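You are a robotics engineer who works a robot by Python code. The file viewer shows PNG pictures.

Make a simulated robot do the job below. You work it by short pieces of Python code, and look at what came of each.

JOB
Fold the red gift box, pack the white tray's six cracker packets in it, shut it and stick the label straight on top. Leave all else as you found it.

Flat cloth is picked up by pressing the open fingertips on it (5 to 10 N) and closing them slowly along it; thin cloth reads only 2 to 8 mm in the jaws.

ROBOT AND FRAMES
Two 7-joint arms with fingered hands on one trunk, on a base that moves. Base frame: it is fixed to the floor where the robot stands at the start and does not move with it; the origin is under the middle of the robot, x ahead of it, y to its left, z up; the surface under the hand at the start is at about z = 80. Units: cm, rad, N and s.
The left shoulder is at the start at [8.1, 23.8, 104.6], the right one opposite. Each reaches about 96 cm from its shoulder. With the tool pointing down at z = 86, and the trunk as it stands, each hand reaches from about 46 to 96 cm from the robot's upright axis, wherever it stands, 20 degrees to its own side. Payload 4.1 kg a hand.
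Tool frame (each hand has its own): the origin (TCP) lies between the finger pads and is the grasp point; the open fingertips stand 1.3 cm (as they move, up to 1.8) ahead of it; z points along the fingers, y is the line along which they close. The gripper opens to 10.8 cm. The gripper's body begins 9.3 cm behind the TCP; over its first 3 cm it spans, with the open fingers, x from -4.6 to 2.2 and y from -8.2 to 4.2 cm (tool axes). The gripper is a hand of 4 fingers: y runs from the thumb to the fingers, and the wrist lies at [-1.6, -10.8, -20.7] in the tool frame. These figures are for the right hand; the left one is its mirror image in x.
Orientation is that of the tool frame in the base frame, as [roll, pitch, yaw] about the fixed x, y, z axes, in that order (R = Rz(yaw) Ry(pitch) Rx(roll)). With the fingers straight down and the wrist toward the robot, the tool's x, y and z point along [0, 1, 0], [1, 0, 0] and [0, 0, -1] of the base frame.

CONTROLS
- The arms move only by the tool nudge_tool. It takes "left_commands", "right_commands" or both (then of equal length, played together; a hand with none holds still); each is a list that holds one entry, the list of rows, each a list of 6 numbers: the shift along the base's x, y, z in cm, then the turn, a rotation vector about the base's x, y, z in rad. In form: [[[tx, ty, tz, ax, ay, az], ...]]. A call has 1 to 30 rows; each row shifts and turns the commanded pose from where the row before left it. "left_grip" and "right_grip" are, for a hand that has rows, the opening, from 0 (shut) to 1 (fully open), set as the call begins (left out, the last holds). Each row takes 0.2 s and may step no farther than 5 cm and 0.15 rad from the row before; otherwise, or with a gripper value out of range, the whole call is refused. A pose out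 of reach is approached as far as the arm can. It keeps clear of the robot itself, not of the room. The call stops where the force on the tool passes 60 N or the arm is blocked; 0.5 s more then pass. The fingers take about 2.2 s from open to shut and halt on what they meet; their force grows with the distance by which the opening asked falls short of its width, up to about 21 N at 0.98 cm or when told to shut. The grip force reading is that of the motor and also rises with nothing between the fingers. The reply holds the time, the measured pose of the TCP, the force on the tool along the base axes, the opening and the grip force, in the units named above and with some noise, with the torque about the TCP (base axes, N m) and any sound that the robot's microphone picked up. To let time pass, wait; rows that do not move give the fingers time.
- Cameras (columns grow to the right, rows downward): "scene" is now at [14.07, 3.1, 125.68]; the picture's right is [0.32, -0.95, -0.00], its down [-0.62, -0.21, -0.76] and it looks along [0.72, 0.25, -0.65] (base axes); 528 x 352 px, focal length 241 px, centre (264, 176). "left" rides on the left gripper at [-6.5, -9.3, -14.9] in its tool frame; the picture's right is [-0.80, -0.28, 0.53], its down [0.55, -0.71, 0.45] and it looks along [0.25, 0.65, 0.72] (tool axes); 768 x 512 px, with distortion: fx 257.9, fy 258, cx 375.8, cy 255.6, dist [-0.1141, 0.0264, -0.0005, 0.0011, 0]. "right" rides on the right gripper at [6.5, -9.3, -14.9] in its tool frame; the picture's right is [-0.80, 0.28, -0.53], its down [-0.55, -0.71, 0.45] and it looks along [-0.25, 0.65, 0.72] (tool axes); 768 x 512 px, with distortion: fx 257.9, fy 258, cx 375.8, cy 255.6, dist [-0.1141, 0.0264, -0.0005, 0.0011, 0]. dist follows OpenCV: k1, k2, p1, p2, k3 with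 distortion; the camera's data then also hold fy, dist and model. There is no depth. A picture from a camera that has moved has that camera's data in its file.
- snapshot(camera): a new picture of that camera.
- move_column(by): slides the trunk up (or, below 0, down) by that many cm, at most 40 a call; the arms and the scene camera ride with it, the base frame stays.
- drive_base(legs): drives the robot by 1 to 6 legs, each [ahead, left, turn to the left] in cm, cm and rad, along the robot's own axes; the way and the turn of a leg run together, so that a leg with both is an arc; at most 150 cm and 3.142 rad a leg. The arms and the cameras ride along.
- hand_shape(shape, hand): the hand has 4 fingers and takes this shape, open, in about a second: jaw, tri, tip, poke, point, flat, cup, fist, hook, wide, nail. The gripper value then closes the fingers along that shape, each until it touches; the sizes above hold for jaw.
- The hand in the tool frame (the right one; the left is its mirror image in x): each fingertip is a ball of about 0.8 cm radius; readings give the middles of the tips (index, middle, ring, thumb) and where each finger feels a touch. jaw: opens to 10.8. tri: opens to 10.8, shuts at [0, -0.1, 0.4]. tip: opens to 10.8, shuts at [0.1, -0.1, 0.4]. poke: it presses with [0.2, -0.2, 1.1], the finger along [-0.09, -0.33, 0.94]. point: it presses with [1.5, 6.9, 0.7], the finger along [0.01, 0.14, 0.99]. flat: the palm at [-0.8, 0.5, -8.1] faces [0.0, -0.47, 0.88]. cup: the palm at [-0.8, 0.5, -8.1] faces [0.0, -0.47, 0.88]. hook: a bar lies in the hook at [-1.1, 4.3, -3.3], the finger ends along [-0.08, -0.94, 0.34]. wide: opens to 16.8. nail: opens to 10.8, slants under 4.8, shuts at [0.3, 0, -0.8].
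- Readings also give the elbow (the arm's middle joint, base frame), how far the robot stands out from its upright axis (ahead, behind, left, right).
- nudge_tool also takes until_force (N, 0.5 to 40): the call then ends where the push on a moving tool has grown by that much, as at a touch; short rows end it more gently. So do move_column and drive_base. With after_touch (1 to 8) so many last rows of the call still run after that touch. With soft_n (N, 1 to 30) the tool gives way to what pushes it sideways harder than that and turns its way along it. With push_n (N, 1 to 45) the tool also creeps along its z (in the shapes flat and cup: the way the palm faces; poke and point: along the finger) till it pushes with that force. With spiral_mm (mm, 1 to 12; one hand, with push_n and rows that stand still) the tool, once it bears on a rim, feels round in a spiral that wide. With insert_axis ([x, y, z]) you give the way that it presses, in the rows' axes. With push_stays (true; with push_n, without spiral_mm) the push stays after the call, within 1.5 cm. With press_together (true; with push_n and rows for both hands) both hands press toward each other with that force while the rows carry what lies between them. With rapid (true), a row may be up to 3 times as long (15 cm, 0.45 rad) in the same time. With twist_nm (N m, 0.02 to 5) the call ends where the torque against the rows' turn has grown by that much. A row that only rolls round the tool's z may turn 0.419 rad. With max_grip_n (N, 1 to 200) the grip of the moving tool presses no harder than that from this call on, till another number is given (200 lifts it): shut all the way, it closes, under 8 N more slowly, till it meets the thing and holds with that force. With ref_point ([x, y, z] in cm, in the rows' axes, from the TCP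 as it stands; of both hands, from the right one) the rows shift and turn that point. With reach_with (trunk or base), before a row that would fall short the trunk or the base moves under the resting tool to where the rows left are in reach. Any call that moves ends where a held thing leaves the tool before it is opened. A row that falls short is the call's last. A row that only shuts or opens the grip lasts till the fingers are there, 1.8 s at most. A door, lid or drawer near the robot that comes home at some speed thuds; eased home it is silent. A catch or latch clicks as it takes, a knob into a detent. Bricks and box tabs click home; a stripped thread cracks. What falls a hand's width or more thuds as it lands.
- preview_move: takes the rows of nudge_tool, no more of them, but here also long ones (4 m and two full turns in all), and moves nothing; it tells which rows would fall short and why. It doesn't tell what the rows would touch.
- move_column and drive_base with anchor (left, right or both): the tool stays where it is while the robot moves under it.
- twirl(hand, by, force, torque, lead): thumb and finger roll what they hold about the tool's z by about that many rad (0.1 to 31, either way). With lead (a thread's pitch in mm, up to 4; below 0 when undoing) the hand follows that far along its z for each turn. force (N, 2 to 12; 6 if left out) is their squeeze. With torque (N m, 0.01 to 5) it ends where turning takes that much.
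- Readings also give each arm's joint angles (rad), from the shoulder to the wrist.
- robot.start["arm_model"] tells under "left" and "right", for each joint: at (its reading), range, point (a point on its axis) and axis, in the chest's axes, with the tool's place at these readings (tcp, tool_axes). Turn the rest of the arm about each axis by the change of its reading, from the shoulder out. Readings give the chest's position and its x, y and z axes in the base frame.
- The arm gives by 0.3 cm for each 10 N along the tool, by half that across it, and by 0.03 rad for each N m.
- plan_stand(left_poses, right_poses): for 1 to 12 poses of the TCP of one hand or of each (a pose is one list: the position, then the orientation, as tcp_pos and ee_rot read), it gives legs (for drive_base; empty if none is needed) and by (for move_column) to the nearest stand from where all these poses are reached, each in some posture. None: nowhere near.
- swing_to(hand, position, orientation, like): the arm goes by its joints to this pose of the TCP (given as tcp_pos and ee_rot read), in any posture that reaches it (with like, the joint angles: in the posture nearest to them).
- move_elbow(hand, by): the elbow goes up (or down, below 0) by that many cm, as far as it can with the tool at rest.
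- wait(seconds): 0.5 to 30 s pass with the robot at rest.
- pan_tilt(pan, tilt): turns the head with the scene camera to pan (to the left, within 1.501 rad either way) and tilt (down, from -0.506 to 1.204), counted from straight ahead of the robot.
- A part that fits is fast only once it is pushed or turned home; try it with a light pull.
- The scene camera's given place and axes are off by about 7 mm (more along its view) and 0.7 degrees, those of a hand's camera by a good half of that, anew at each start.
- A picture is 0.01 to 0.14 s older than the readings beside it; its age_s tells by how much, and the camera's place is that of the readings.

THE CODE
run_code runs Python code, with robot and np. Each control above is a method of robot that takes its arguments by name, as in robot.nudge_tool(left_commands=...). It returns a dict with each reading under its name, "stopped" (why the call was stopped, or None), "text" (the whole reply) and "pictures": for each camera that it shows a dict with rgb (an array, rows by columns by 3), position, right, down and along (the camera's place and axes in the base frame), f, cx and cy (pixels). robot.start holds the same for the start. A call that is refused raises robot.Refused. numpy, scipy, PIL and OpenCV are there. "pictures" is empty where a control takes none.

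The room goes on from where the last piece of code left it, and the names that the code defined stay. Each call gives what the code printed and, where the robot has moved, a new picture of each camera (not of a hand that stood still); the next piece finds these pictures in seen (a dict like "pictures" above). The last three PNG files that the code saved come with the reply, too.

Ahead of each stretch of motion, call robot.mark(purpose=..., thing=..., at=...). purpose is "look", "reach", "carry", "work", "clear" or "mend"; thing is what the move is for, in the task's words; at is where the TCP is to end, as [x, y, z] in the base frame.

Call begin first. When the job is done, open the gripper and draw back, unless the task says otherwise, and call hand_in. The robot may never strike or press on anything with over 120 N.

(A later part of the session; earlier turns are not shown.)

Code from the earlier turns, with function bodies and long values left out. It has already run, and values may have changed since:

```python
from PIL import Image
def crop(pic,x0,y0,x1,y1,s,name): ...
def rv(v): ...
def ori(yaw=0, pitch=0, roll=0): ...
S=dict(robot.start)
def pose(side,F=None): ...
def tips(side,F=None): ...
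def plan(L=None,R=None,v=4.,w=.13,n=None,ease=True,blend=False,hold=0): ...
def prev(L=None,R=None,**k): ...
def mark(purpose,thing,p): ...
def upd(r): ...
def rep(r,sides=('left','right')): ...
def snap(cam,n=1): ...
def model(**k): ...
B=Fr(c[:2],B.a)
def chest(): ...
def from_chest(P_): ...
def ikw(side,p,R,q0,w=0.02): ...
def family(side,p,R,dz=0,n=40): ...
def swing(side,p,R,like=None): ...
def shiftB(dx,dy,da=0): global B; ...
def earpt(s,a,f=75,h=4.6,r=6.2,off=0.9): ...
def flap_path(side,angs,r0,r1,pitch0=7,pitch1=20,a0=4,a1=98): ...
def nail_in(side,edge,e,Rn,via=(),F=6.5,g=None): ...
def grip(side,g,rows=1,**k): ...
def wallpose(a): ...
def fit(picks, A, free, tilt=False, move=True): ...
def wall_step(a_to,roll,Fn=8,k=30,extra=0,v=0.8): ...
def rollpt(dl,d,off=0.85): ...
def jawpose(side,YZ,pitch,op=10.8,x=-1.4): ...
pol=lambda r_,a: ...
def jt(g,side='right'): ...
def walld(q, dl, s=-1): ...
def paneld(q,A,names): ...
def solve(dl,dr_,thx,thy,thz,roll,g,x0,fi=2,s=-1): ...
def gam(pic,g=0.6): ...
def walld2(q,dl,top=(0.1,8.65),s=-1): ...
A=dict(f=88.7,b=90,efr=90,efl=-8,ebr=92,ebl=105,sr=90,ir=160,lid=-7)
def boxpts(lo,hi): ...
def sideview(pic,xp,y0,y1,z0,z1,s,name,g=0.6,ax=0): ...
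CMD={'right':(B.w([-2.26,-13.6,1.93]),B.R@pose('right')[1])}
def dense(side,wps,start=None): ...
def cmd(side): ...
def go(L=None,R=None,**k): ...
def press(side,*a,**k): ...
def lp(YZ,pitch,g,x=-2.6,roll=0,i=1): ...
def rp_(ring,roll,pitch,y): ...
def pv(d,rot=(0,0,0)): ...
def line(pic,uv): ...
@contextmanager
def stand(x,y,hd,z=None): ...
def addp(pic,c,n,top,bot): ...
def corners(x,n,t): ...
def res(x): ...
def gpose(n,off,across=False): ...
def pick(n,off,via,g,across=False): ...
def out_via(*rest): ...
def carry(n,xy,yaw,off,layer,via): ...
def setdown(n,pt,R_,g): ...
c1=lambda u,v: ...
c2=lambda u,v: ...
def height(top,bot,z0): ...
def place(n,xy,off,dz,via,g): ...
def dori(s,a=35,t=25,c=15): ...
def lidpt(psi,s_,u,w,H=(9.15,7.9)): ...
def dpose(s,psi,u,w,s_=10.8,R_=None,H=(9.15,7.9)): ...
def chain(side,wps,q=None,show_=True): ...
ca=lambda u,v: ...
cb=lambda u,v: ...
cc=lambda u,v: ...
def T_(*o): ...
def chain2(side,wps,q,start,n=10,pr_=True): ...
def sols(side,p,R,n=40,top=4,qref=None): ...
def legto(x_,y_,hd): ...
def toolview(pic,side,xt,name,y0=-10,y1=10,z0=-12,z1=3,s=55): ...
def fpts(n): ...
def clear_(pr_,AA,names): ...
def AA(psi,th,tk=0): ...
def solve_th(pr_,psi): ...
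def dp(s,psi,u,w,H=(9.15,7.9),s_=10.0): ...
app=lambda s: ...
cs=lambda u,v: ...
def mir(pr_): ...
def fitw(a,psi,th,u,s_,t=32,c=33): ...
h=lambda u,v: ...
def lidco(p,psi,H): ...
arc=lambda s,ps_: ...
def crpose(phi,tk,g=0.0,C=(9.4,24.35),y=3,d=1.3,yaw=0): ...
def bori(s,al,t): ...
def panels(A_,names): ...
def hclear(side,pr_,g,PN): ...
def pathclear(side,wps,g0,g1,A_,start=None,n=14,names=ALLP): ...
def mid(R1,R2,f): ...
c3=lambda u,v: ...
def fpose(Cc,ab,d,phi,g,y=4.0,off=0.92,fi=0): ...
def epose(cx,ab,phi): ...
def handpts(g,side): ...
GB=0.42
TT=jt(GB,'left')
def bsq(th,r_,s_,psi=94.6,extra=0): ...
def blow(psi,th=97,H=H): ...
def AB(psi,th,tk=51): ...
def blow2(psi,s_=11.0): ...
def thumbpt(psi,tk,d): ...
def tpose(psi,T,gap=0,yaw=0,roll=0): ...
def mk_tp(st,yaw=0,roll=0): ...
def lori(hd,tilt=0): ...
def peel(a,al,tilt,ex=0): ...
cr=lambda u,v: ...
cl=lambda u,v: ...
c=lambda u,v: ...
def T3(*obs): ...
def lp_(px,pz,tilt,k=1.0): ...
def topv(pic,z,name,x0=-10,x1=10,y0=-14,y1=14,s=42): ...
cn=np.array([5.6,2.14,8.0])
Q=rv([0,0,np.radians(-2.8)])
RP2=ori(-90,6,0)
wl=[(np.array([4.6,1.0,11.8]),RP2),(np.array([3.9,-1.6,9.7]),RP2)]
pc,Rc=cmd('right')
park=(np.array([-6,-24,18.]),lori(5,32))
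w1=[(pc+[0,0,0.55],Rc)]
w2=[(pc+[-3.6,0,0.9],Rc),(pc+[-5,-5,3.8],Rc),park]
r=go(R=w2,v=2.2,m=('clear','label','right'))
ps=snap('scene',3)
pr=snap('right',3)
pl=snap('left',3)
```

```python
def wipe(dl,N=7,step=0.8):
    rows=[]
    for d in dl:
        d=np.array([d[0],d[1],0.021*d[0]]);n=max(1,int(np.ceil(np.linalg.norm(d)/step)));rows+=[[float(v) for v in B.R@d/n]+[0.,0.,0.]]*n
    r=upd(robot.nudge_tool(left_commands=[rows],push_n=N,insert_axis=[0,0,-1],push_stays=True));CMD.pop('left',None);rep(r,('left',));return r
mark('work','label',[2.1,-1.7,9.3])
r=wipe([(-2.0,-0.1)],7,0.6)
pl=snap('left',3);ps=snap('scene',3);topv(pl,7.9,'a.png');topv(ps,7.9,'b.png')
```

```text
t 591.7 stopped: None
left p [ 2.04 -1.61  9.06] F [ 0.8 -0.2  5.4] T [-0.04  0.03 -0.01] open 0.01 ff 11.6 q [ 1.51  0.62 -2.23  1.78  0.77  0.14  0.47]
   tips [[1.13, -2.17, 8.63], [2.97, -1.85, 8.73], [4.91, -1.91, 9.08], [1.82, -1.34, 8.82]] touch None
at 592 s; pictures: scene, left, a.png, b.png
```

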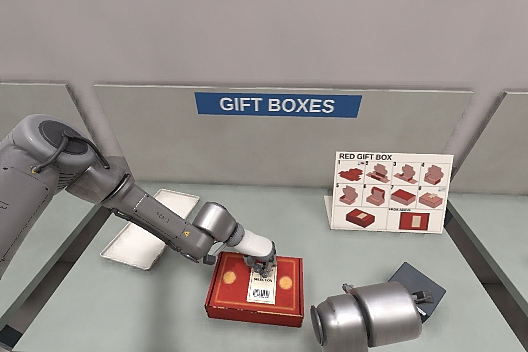

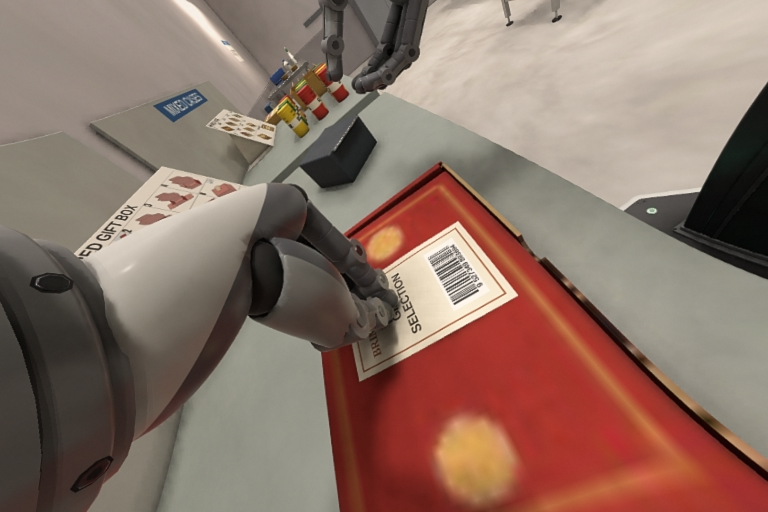

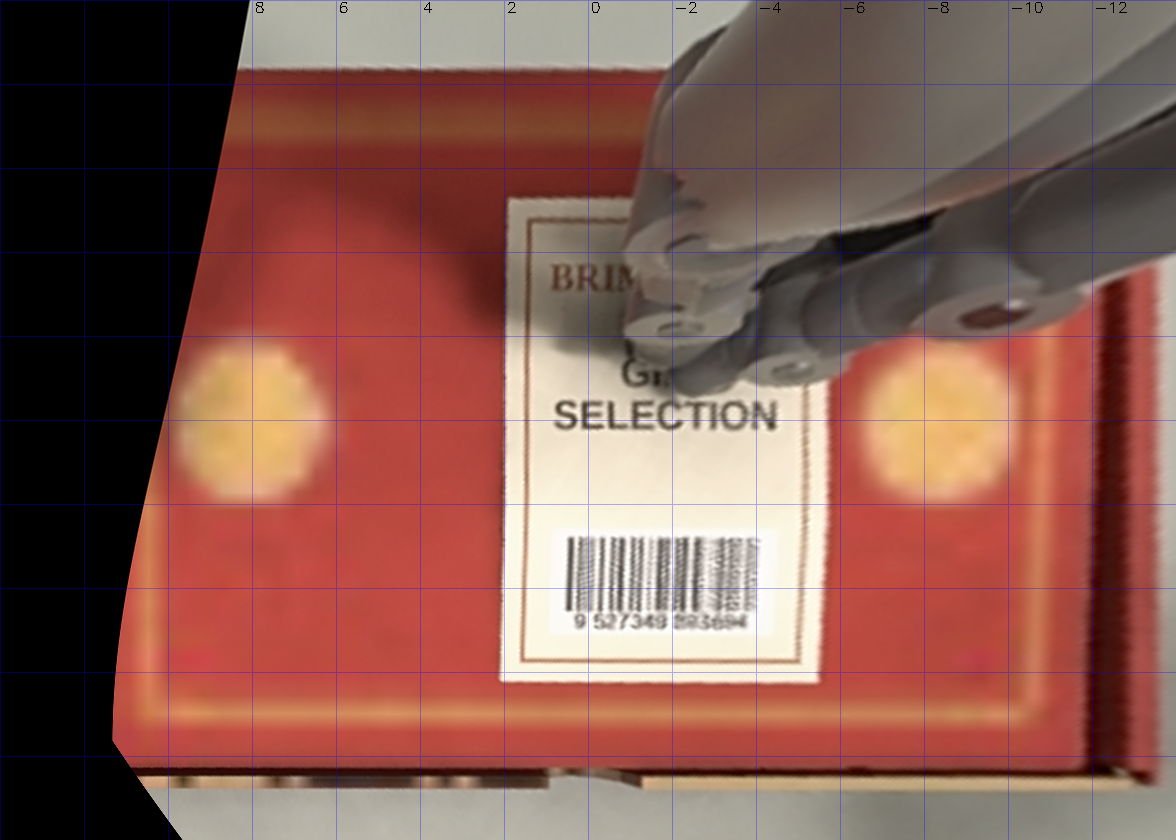

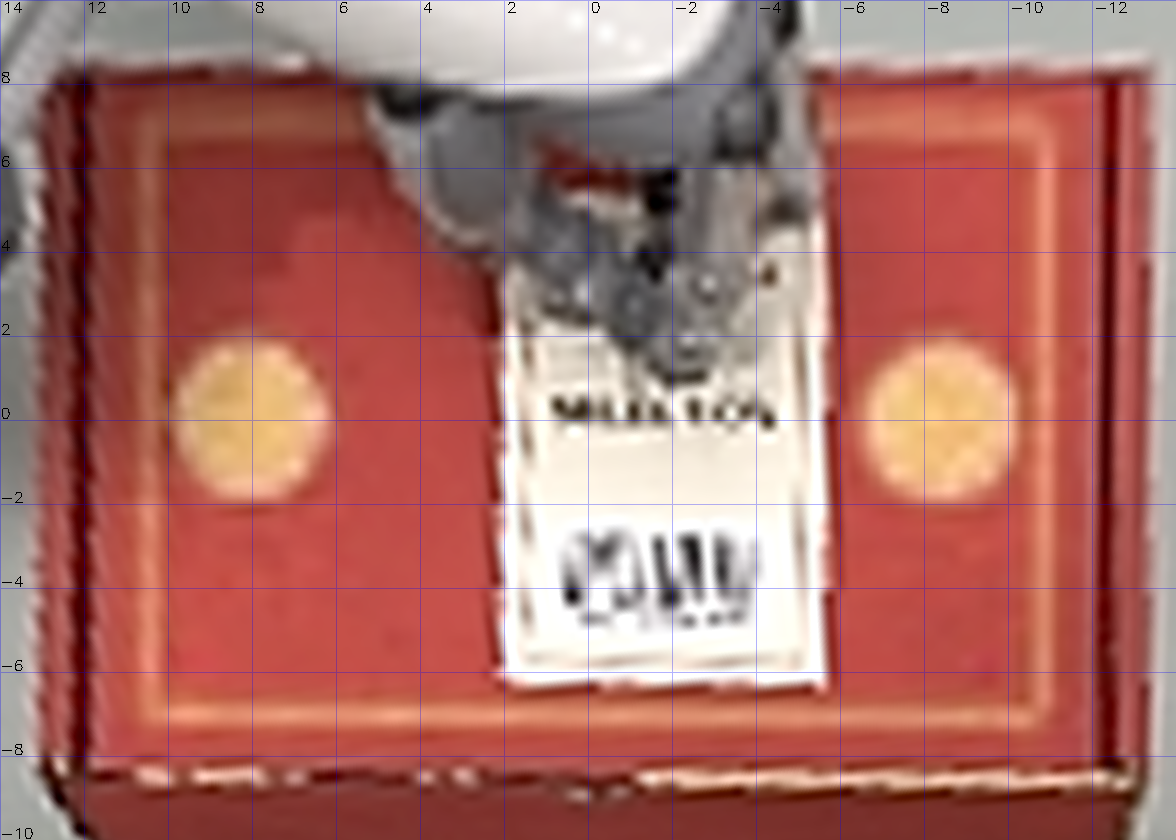

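```python
p0,R0_=pose('left');dl=[(-6.3,0),(0,-2.4),(8.0,0),(0,5.2),(-8.0,0)]
wp=[];p=p0.copy()
for d in dl: p=p+[d[0],d[1],0.021*d[0]];wp.append((p.copy(),R0_))
rows=plan(wp,None,v=2);pv_=robot.preview_move(left_commands=[rows['left']]);print(pv_['text'][:200])
if 'every row is in reach' in pv_['text']:
    mark('work','label',wp[-1][0])
    r=wipe(dl,8,1.15)
    pl=snap('left',3);ps=snap('scene',3);topv(pl,7.9,'a.png');topv(ps,7.9,'b.png')
```

```text
every row is in reach
left fingertips at the last pose, as now bent (base frame): [[63.7, 20.0, 88.4], [65.6, 20.5, 88.5], [67.4, 20.4, 88.9], [64.3, 20.9, 88.6]]
t 597.8 stopped: None
left p [-4.21  1.19  8.87] F [ 2.4 -0.7  7.2] T [-0.02 -0.06  0.  ] open 0.01 ff 12.3 q [ 1.37  0.79 -2.11  1.99  0.66 -0.04  0.4 ]
   tips [[-5.13, 0.63, 8.45], [-3.28, 0.94, 8.54], [-1.34, 0.89, 8.89], [-4.43, 1.46, 8.63]] touch None
at 598 s; pictures: scene, left, a.png, b.png
```

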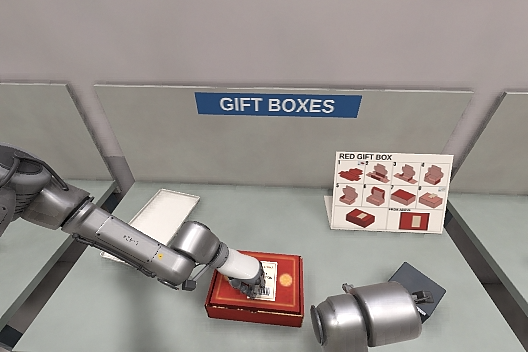

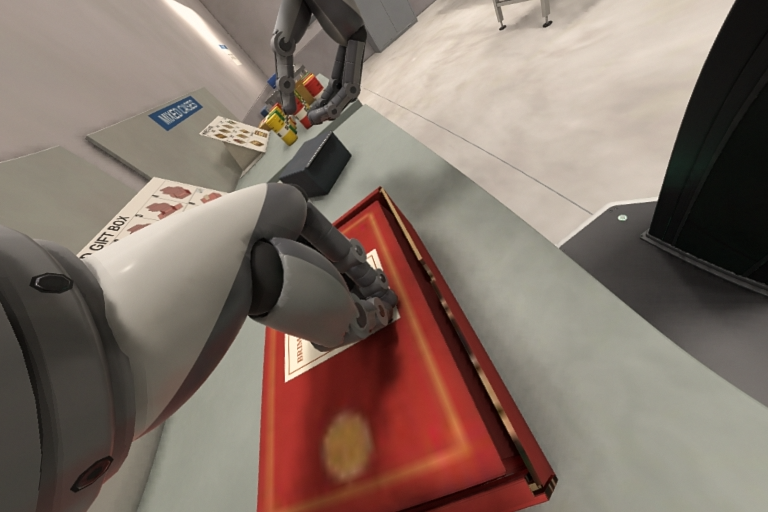

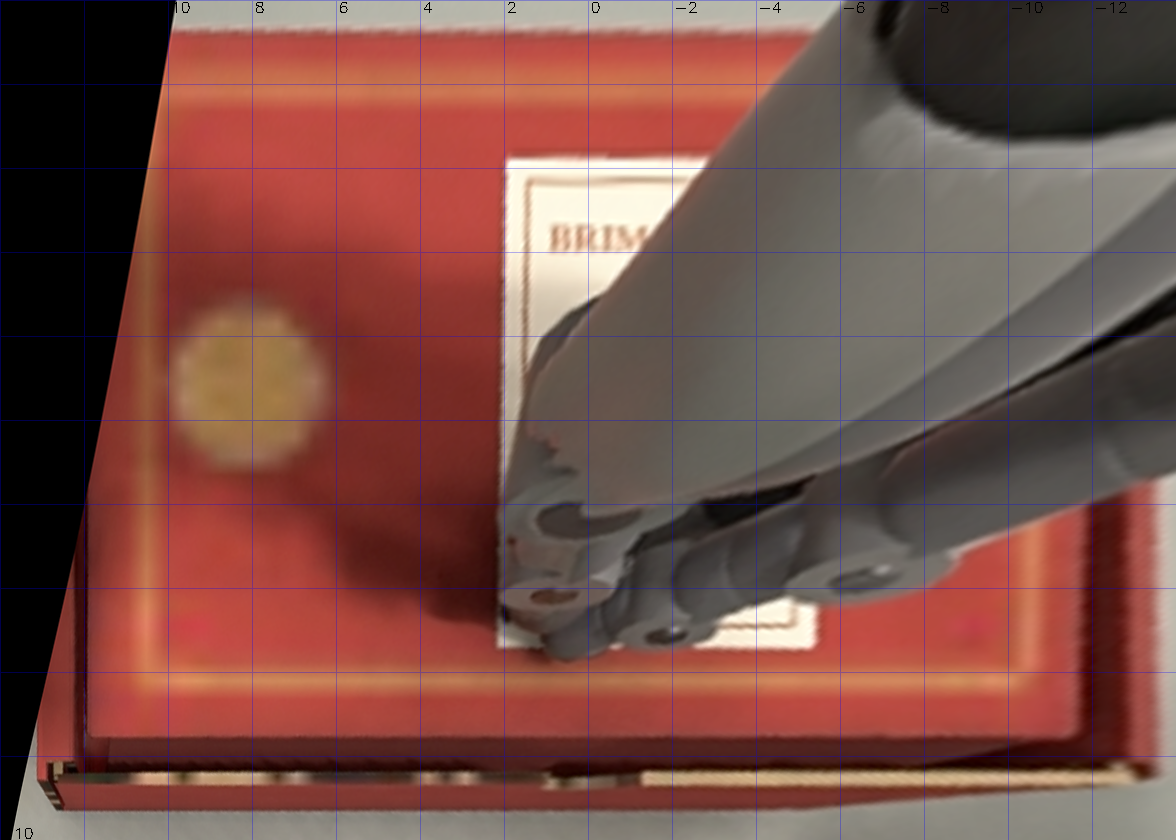

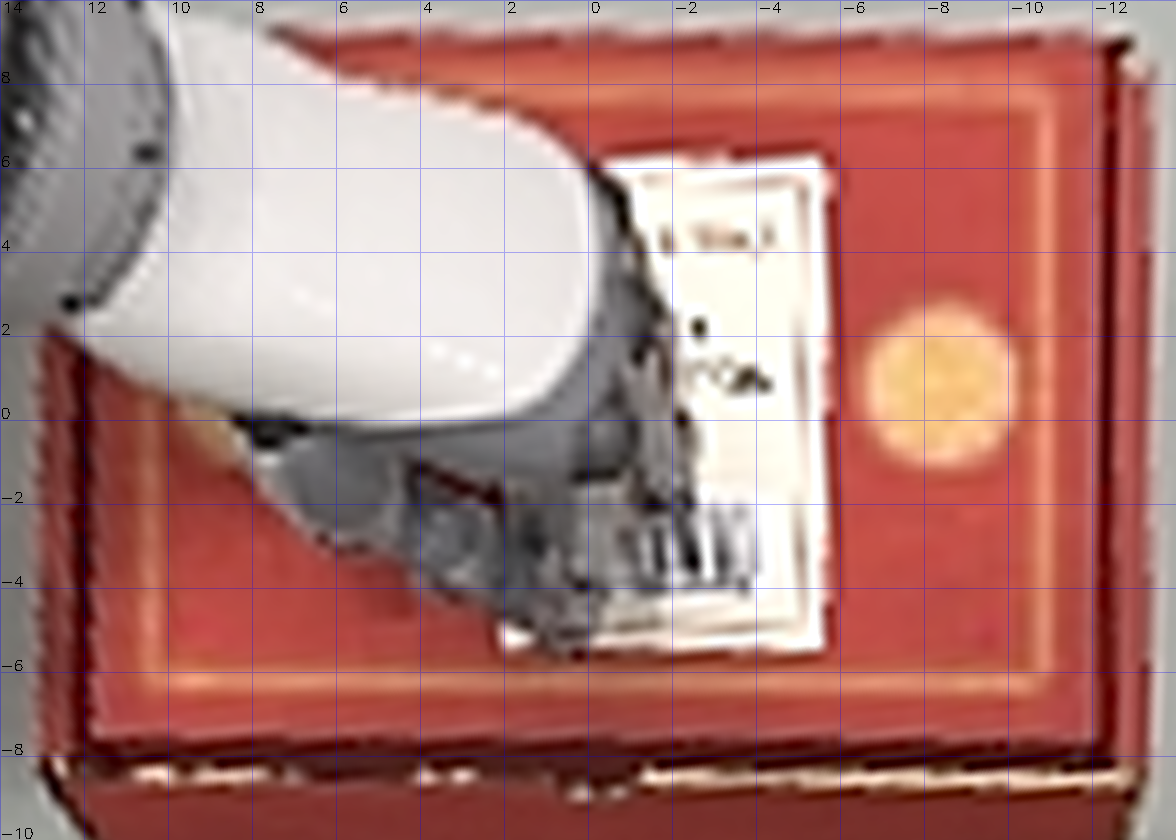

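```python
mark('mend','lid of the gift box',[-5.4,1.2,8.8])
d=[float(v) for v in B.R@np.array([-0.25,0,0.])]+[0.,0.,0.]
r=upd(robot.nudge_tool(left_commands=[[[0.]*6]*3+[d]*5],push_n=18,insert_axis=[0,0,-1],push_stays=True));CMD.pop('left',None);rep(r,('left',))
pl=snap('left',3);ps=snap('scene',3);topv(pl,7.9,'a.png');topv(ps,7.9,'b.png')
```

```text
t 599.9 stopped: None
left p [-5.25  1.11  8.91] F [ 5.6  0.8 17.9] T [-0.07 -0.07  0.03] open 0.01 ff 12.1 q [ 1.33  0.81 -2.09  2.02  0.64 -0.08  0.4 ]
   tips [[-6.16, 0.55, 8.48], [-4.3, 1.04, 8.6], [-2.38, 0.81, 8.95], [-5.47, 1.38, 8.67]] touch None
at 600 s; pictures: scene, left, a.png, b.png
```

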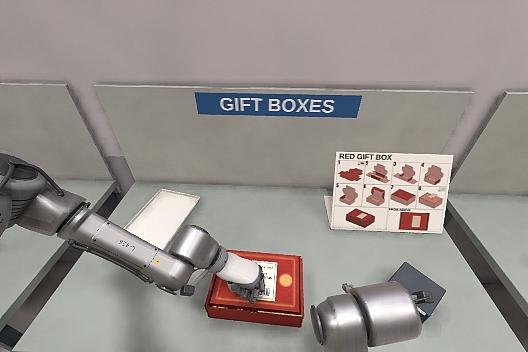

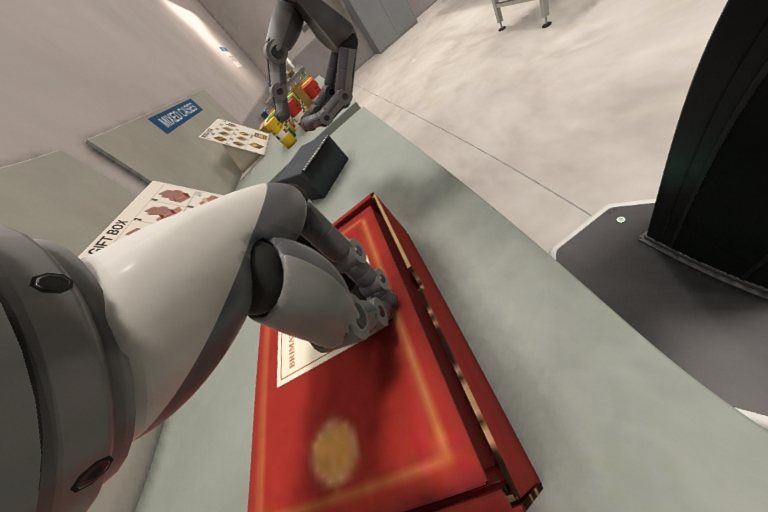

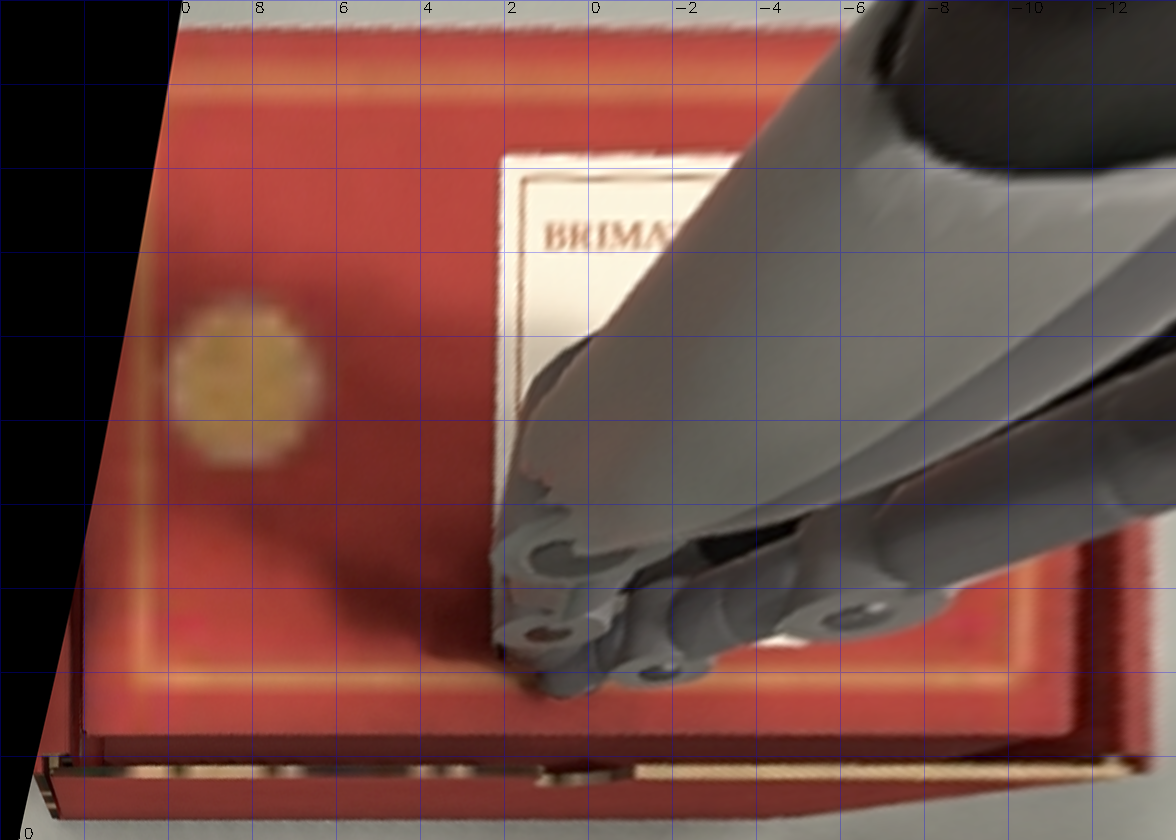

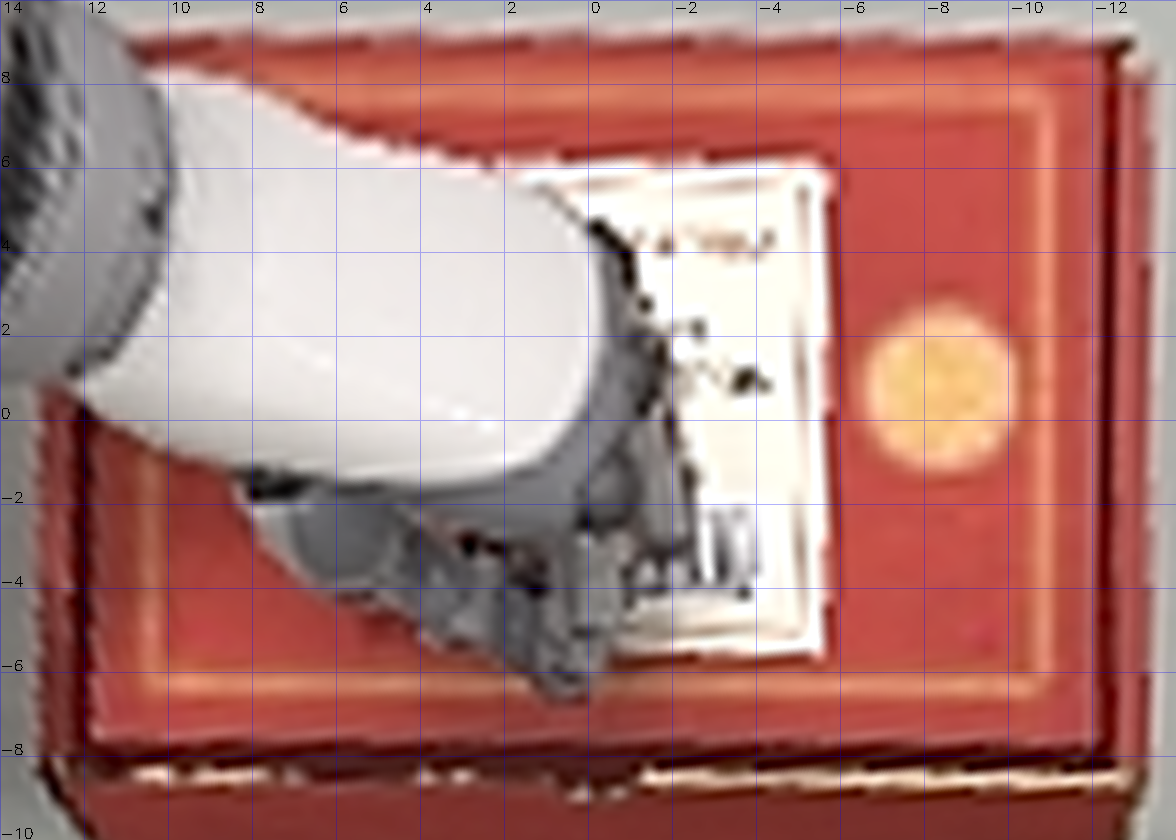

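```python
A.update(b=84,lid=97.2,tk=84)
M=model(**A);print(np.round(M['lid'],2))
Rh=ori(-50,-14,0);th=np.array([7.0,2.5,8.9]);hp=(th-Rh@TT[3],Rh)
print(np.round(hp[0],2),[np.round(hp[0]+Rh@t,2) for t in TT]);print(hclear('left',hp,GB,panels(A,['lid','back'])))
p0,R0_=pose('left')
wl=[(p0+[0.3,0,2.2],R0_),(np.array([4.,0.5,12.3]),mid(R0_,Rh,0.7)),(hp[0]+[0.2,0,1.8],Rh),(hp[0]+[0,0,0.15],Rh)]
pathclear('left',wl,0.1,GB,A,names=['lid','back','front']);prev(L=wl+[(hp[0]+[-1.4,0,0],Rh)],v=2.5)
q=chain2('left',wl,np.array(S['left_joint angles']),pose('left'))
```

```text
[[  9.19 -12.02   7.89]
 [ -7.26 -12.02   7.54]
 [ -7.26  12.02   7.54]
 [  9.19  12.02   7.89]]
[8.78 0.01 8.4 ] [array([ 9.92, -2.75,  7.28]), array([11.4 , -1.56,  7.27]), array([12.84, -0.47,  7.66]), array([7. , 2.5, 8.9])]
{'index': (-0.12, 'back'), 'middle': (1.32, 'back'), 'ring': (2.71, 'back'), 'thumb': (0.16, 'lid'), 'body': (8.47, 'lid'), 'cam': (14.91, 'lid')}
  [-5.   1.1 11.1] {'index': (0.37, 'lid'), 'middle': (0.57, 'lid'), 'ring': (0.68, 'lid'), 'thumb': (0.41, 'lid'), 'body': (9.45, 'lid'), 'cam': (12.93, 'front')}
  [ 4.   0.5 12.3] {'index': (2.24, 'lid'), 'middle': (2.38, 'lid'), 'ring': (2.5, 'lid'), 'thumb': (2.42, 'lid'), 'body': (11.49, 'lid'), 'cam': (15.3, 'front')}
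  [ 9.   0.  10.2] {'index': (0.34, 'back'), 'middle': (1.03, 'lid'), 'ring': (1.81, 'lid'), 'thumb': (1.95, 'lid'), 'body': (10.28, 'lid'), 'cam': (16.7, 'lid')}
  [8.8 0.  8.6] {'index': (-0.13, 'back'), 'middle': (1.3, 'back'), 'ring': (2.7, 'back'), 'thumb': (0.31, 'lid'), 'body': (8.62, 'back'), 'cam': (15.06, 'lid')}
10 rows: every row is in reach
left fingertips at the last pose, as now bent (base frame): [[75.6, 19.5, 87.0], [76.7, 21.1, 87.3], [78.2, 22.1, 87.5], [75.6, 20.5, 87.5]]
   [-5.  1. 11.] [ 1.39  0.82 -2.11  2.05  0.66 -0.06  0.41] 0.0 [-11.  39.  53.]
   [ 4.  0. 12.] [ 1.46  0.71 -1.99  1.93  0.86 -0.44  0.77] 0.0 [-9. 34. 54.]
   [ 9.  0. 10.] [ 1.48  0.57 -1.99  1.73  1.03 -0.53  0.84] 0.0 [-7. 30. 53.]
   [9. 0. 9.] [ 1.45  0.56 -1.99  1.71  1.   -0.53  0.85] 0.0 [-7. 29. 52.]
at 600 s; pictures: scene
```

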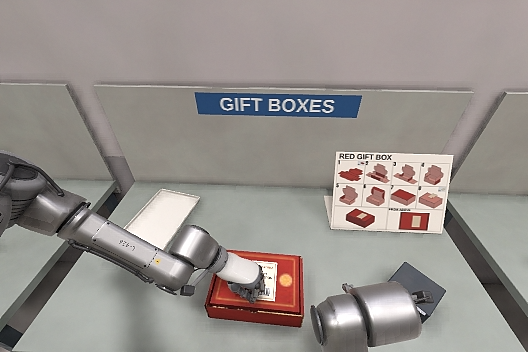

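```python
ps=snap('scene',3);pl=snap('left',3)
Image.fromarray(ps['rgb']).resize((1056,704)).save('s.png');Image.fromarray(pl['rgb']).save('l.png')
topv(ps,7.9,'t.png',x0=-14,x1=14,y0=-16,y1=16,s=30)
print(pose('left'),tips('left'))
```

```text
(array([-5.25212311,  1.11360156,  8.91      ]), array([[ 0.99995478, -0.00596359,  0.00740738],
       [-0.0051415 , -0.99430686, -0.10643041],
       [ 0.00799991,  0.10638751, -0.99429256]])) [[-6.16162748  0.55015415  8.48078115]
 [-4.29997461  1.0448302   8.60261792]
 [-2.38390825  0.80943217  8.95386921]
 [-5.46882817  1.38073129  8.6685862 ]]
at 600 s; pictures: s.png, l.png, t.png
```

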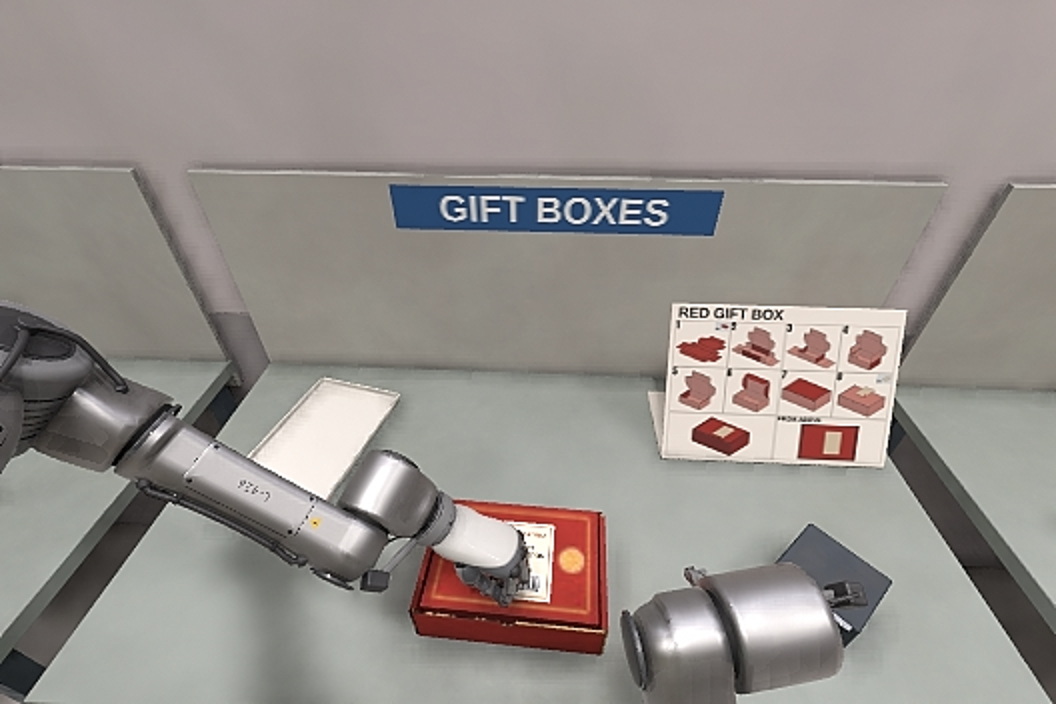

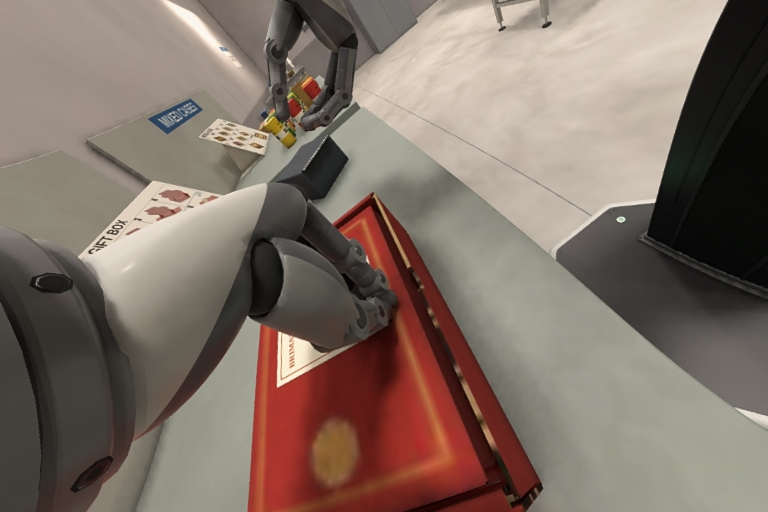

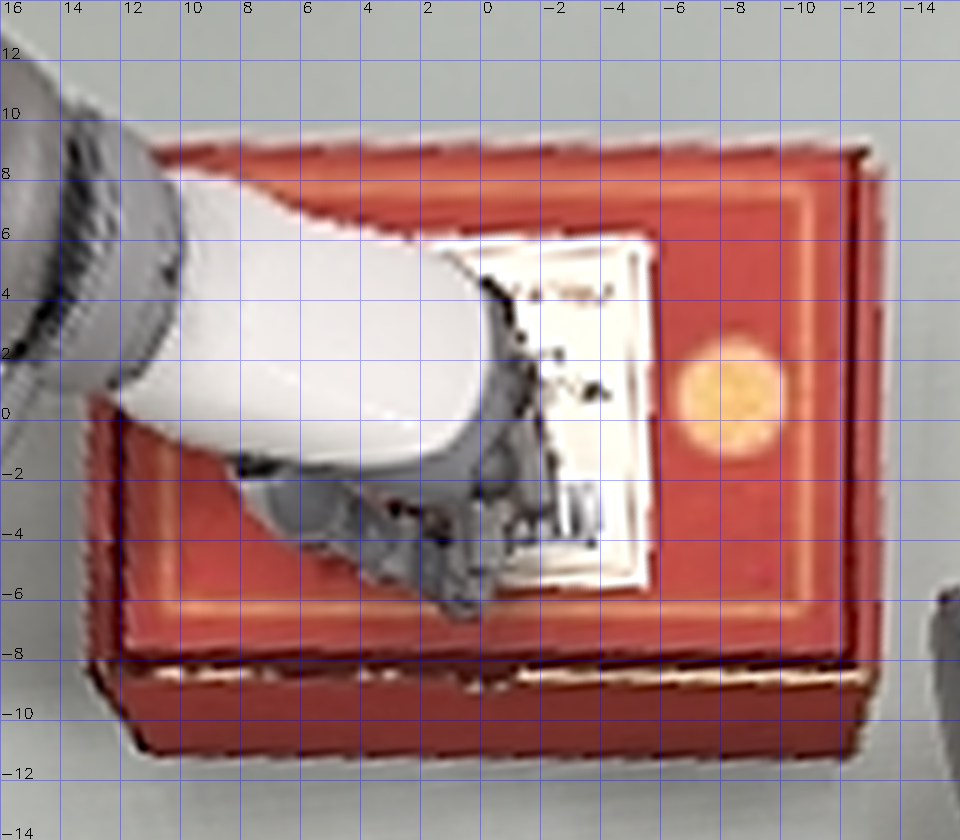

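```python
wl2=[(wl[0][0].copy(),wl[0][1]),(wl[1][0].copy(),wl[1][1]),(wl[2][0]+np.array([.45,0,0]),wl[2][1]),(wl[3][0]+np.array([.45,0,0.15]),wl[3][1])]
for p,R in wl2: print(np.round(p,2), np.round(p+(R@jt(GB,'left').T).T,2).tolist())
prev(L=wl2,v=2.5)
try:
    print(A)
    pathclear('left',wl2,0,GB,A)
except Exception as e: print(e)
```

```text
[-4.95  1.11 11.11] [[-5.87, -1.93, 11.03], [-3.97, -1.98, 11.05], [-2.17, -1.95, 11.46], [-4.7, 4.15, 10.53]]
[ 4.   0.5 12.3] [[4.57, -2.53, 11.5], [6.26, -1.68, 11.45], [7.89, -0.88, 11.81], [2.76, 3.34, 12.47]]
[ 9.43  0.01 10.2 ] [[10.57, -2.75, 9.08], [12.05, -1.56, 9.07], [13.49, -0.47, 9.46], [7.65, 2.5, 10.7]]
[9.23 0.01 8.7 ] [[10.37, -2.75, 7.58], [11.85, -1.56, 7.57], [13.29, -0.47, 7.96], [7.45, 2.5, 9.2]]
10 rows: every row is in reach
left fingertips at the last pose, as now bent (base frame): [[77.4, 19.6, 87.3], [78.5, 21.2, 87.6], [80.1, 22.2, 87.8], [77.4, 20.6, 87.8]]
{'f': 88.8, 'b': 84, 'efr': 90, 'efl': 87, 'ebr': 92, 'ebl': 94, 'sr': 90, 'ir': 180, 'lid': 97.2, 'il': 180, 'sl': 90, 'dl': 90, 'dr': 91, 'tk': 84}
  [-5.   1.1 11.1] {'index': (0.4, 'lid'), 'middle': (0.62, 'lid'), 'ring': (0.71, 'lid'), 'thumb': (0.46, 'lid'), 'body': (9.45, 'lid'), 'cam': (12.93, 'front')}
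  [ 4.   0.5 12.3] {'index': (2.25, 'lid'), 'middle': (2.41, 'lid'), 'ring': (2.51, 'lid'), 'thumb': (2.43, 'lid'), 'body': (11.49, 'lid'), 'cam': (15.3, 'front')}
  [ 9.4  0.  10.2] {'index': (0.48, 'back'), 'middle': (1.13, 'back'), 'ring': (1.86, 'lid'), 'thumb': (1.94, 'lid'), 'body': (10.34, 'lid'), 'cam': (16.69, 'lid')}
  [9.2 0.  8.7] {'index': (0.3, 'back'), 'middle': (1.73, 'back'), 'ring': (3.13, 'back'), 'thumb': (0.45, 'lid'), 'body': (8.83, 'lid'), 'cam': (15.2, 'lid')}
at 600 s; pictures: scene
```

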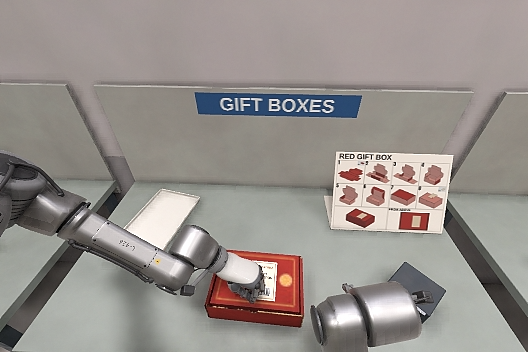

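```python
r=go(L=wl2,lg=GB,v=2.5,m=('mend','red gift box lid','left'),max_grip_n=200)
ps=snap('scene',3);pl=snap('left',3)
topv(ps,7.9,'t.png',x0=-14,x1=14,y0=-16,y1=16,s=30)
```

```text
t 602.4 stopped: None
left p [ 9.1  -0.68  9.28] F [ 0.5 -5.4 28.4] T [-0.65  0.01 -0.01] open 4.48 ff 0.1 q [ 1.44  0.56 -1.96  1.71  1.03 -0.54  0.81]
   tips [[9.62, -2.7, 8.75], [11.76, -2.37, 8.21], [13.11, -1.25, 8.58], [7.27, 1.91, 9.58]] touch [[9.16, -2.78, 7.88], None, None, None]
at 603 s; pictures: scene, left, t.png
```

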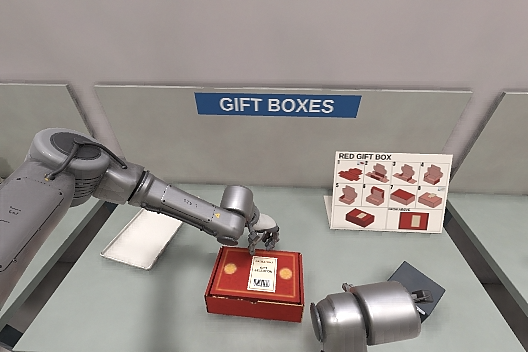

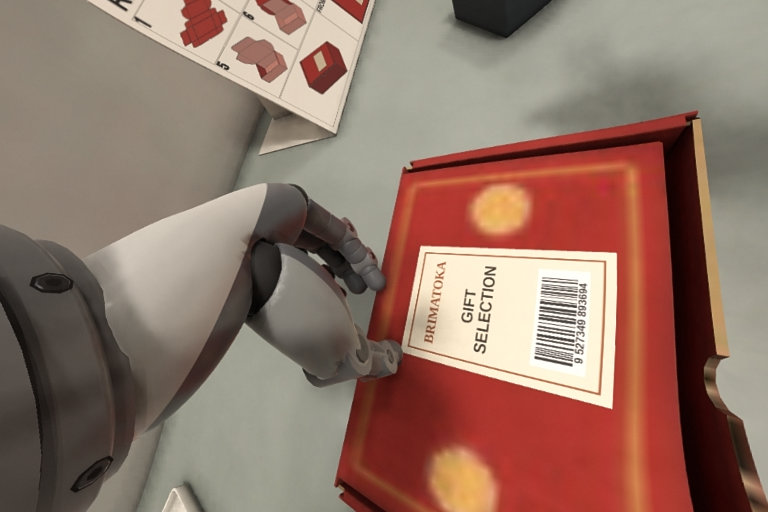

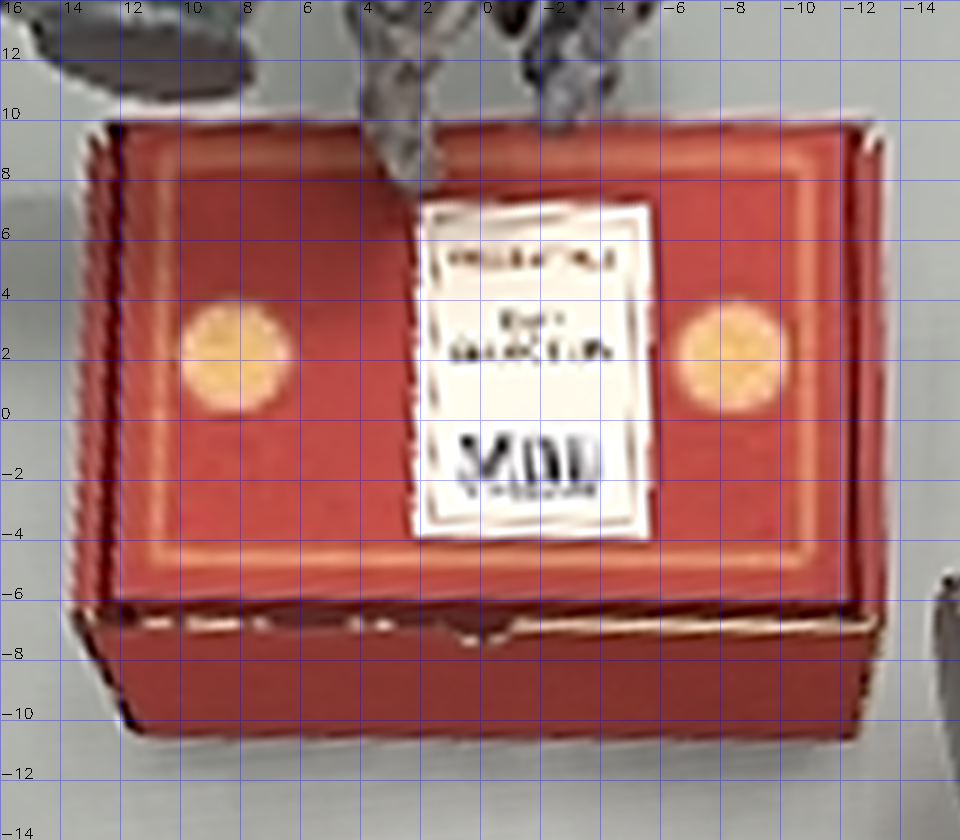

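```python
print(cmd('left')[0],pose('left')[0])
r=go(L=[(np.array([9.5,-0.2,10.4]),Rh),(np.array([10.3,0,10.3]),Rh)],v=0.6,m=('mend','red gift box lid','left'))
ps=snap('scene',3);pl=snap('left',3)
topv(ps,7.9,'t.png',x0=-14,x1=14,y0=-16,y1=16,s=30);topv(pl,7.9,'t2.png',x0=-14,x1=14,y0=-16,y1=16,s=30)
```

```text
[9.23280616 0.00818353 8.70424917] [ 9.10008112 -0.67556968  9.28      ]
t 604.4 stopped: None
left p [ 9.97 -0.03  9.52] F [-0.8 -0.5 -1.1] T [-0.04  0.   -0.02] open 4.77 ff 0.2 q [ 1.47  0.56 -1.97  1.7   1.08 -0.54  0.79]
   tips [[11.14, -2.91, 8.36], [12.64, -1.69, 8.38], [13.99, -0.57, 8.77], [8.14, 2.53, 9.91]] touch None
at 604 s; pictures: scene, left, t.png, t2.png
```

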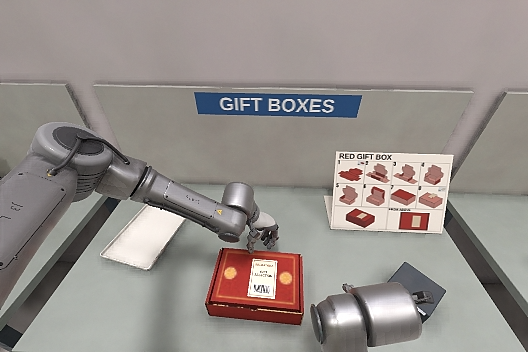

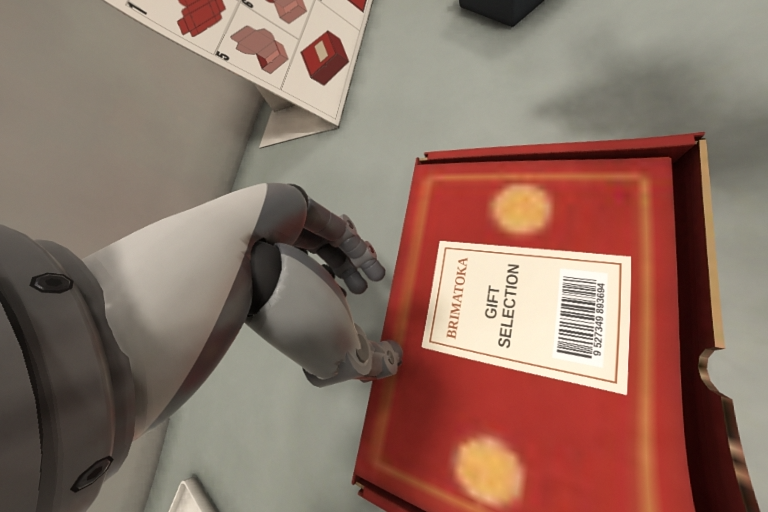

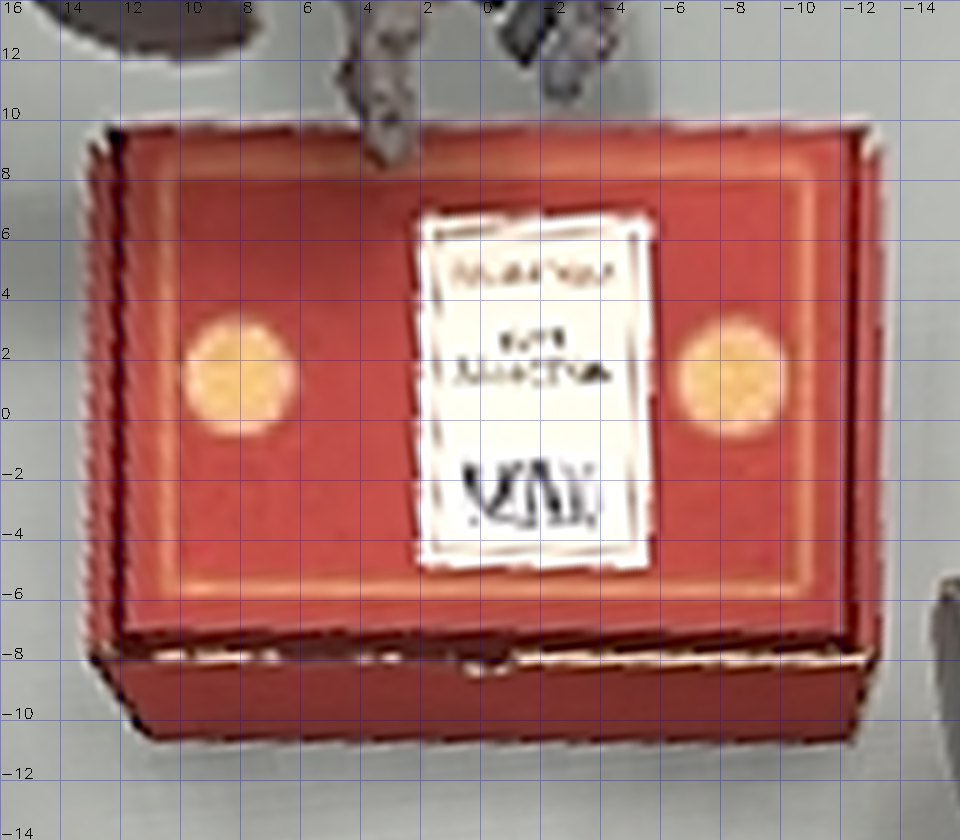

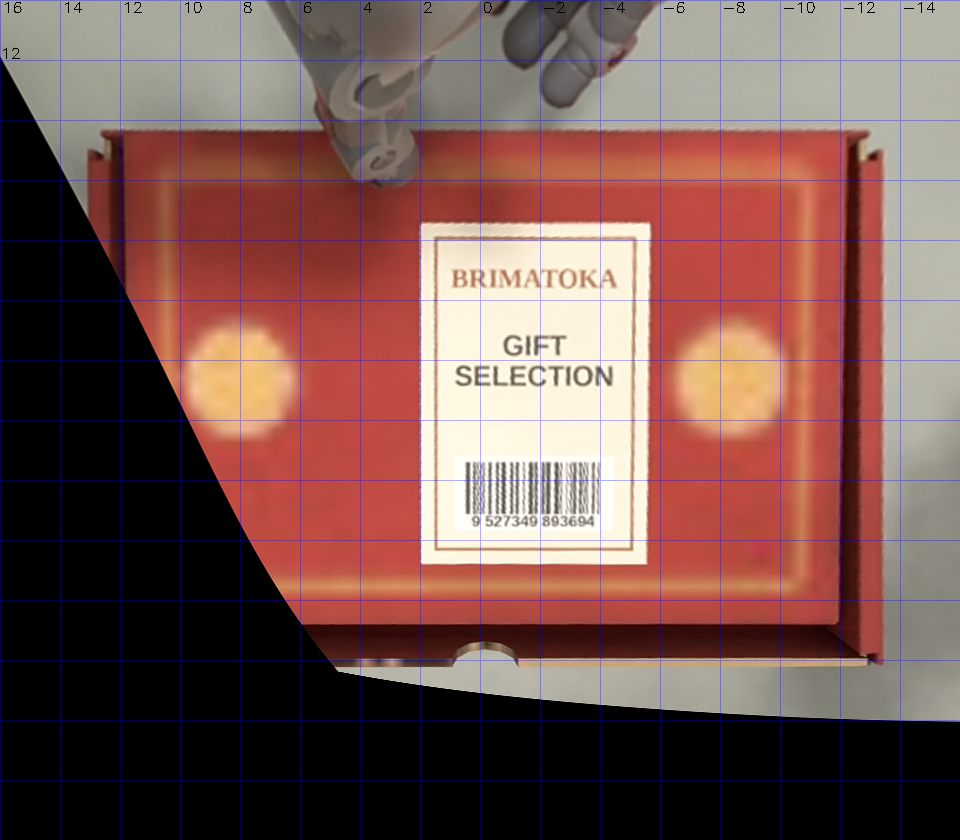

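```python
CMD.pop('left',None)
print(cmd('left')[0])
r=go(L=[(np.array([9.6,0,8.6]),Rh),(np.array([9.55,0,7.9]),Rh)],v=0.5,until_force=5,m=('mend','red gift box lid','left'))
```

```text
[ 9.97493057 -0.0343689   9.52      ]
t 606.1 stopped: stopped in row 5 (left hand): the force on the tool changed by as much as was asked; the commanded pose now lies on the row's line, as far along as the tool got
left p [9.62 0.02 8.45] F [-0.  -0.5  2.8] T [0.03 0.04 0.  ] open 4.45 ff 0.2 q [ 1.44  0.56 -1.97  1.69  1.02 -0.55  0.81]
   tips [[10.78, -2.69, 7.37], [12.28, -1.65, 7.34], [13.64, -0.54, 7.75], [7.8, 2.6, 8.82]] touch [None, None, None, [7.16, 2.84, 8.11]]
at 606 s; pictures: scene, left
```

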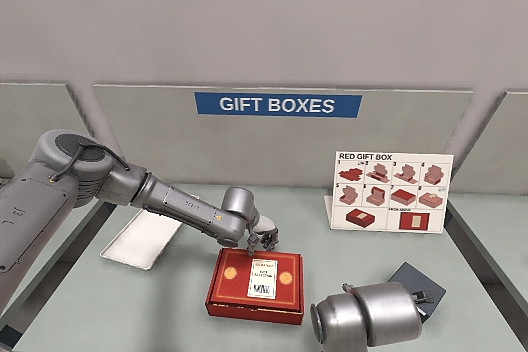

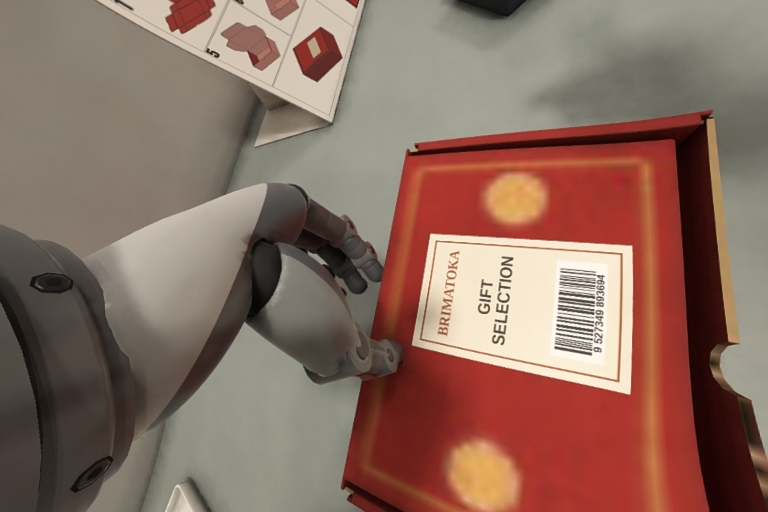

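```python
mark('mend','red gift box lid',np.array([8.3,0,8.2]))
d=B.R@np.array([-0.2,0,0])
rows=[[0.]*6]*5+[[float(d[0]),float(d[1]),0.,0.,0.,0.]]*7+[[0.]*6]*2
CMD.pop('left',None)
r=upd(robot.nudge_tool(left_commands=[rows],push_n=18,push_stays=True,insert_axis=[0,0,-1]));rep(r,('left',))
ps=snap('scene',3);pl=snap('left',3)
topv(pl,7.9,'t2.png',x0=-14,x1=14,y0=-16,y1=16,s=30)
```

```text
t 609.4 stopped: None
left p [8.48 0.08 8.26] F [ 6.8  2.2 17.5] T [ 0.48  0.45 -0.17] open 4.53 ff 0.0 q [ 1.43  0.56 -1.96  1.72  1.   -0.58  0.83]
   tips [[9.65, -2.66, 7.16], [11.13, -1.59, 7.12], [12.49, -0.49, 7.53], [6.83, 2.63, 8.7]] touch [[9.09, -2.62, 6.95], None, None, [6.16, 2.77, 7.81]]
at 609 s; pictures: scene, left, t2.png
```

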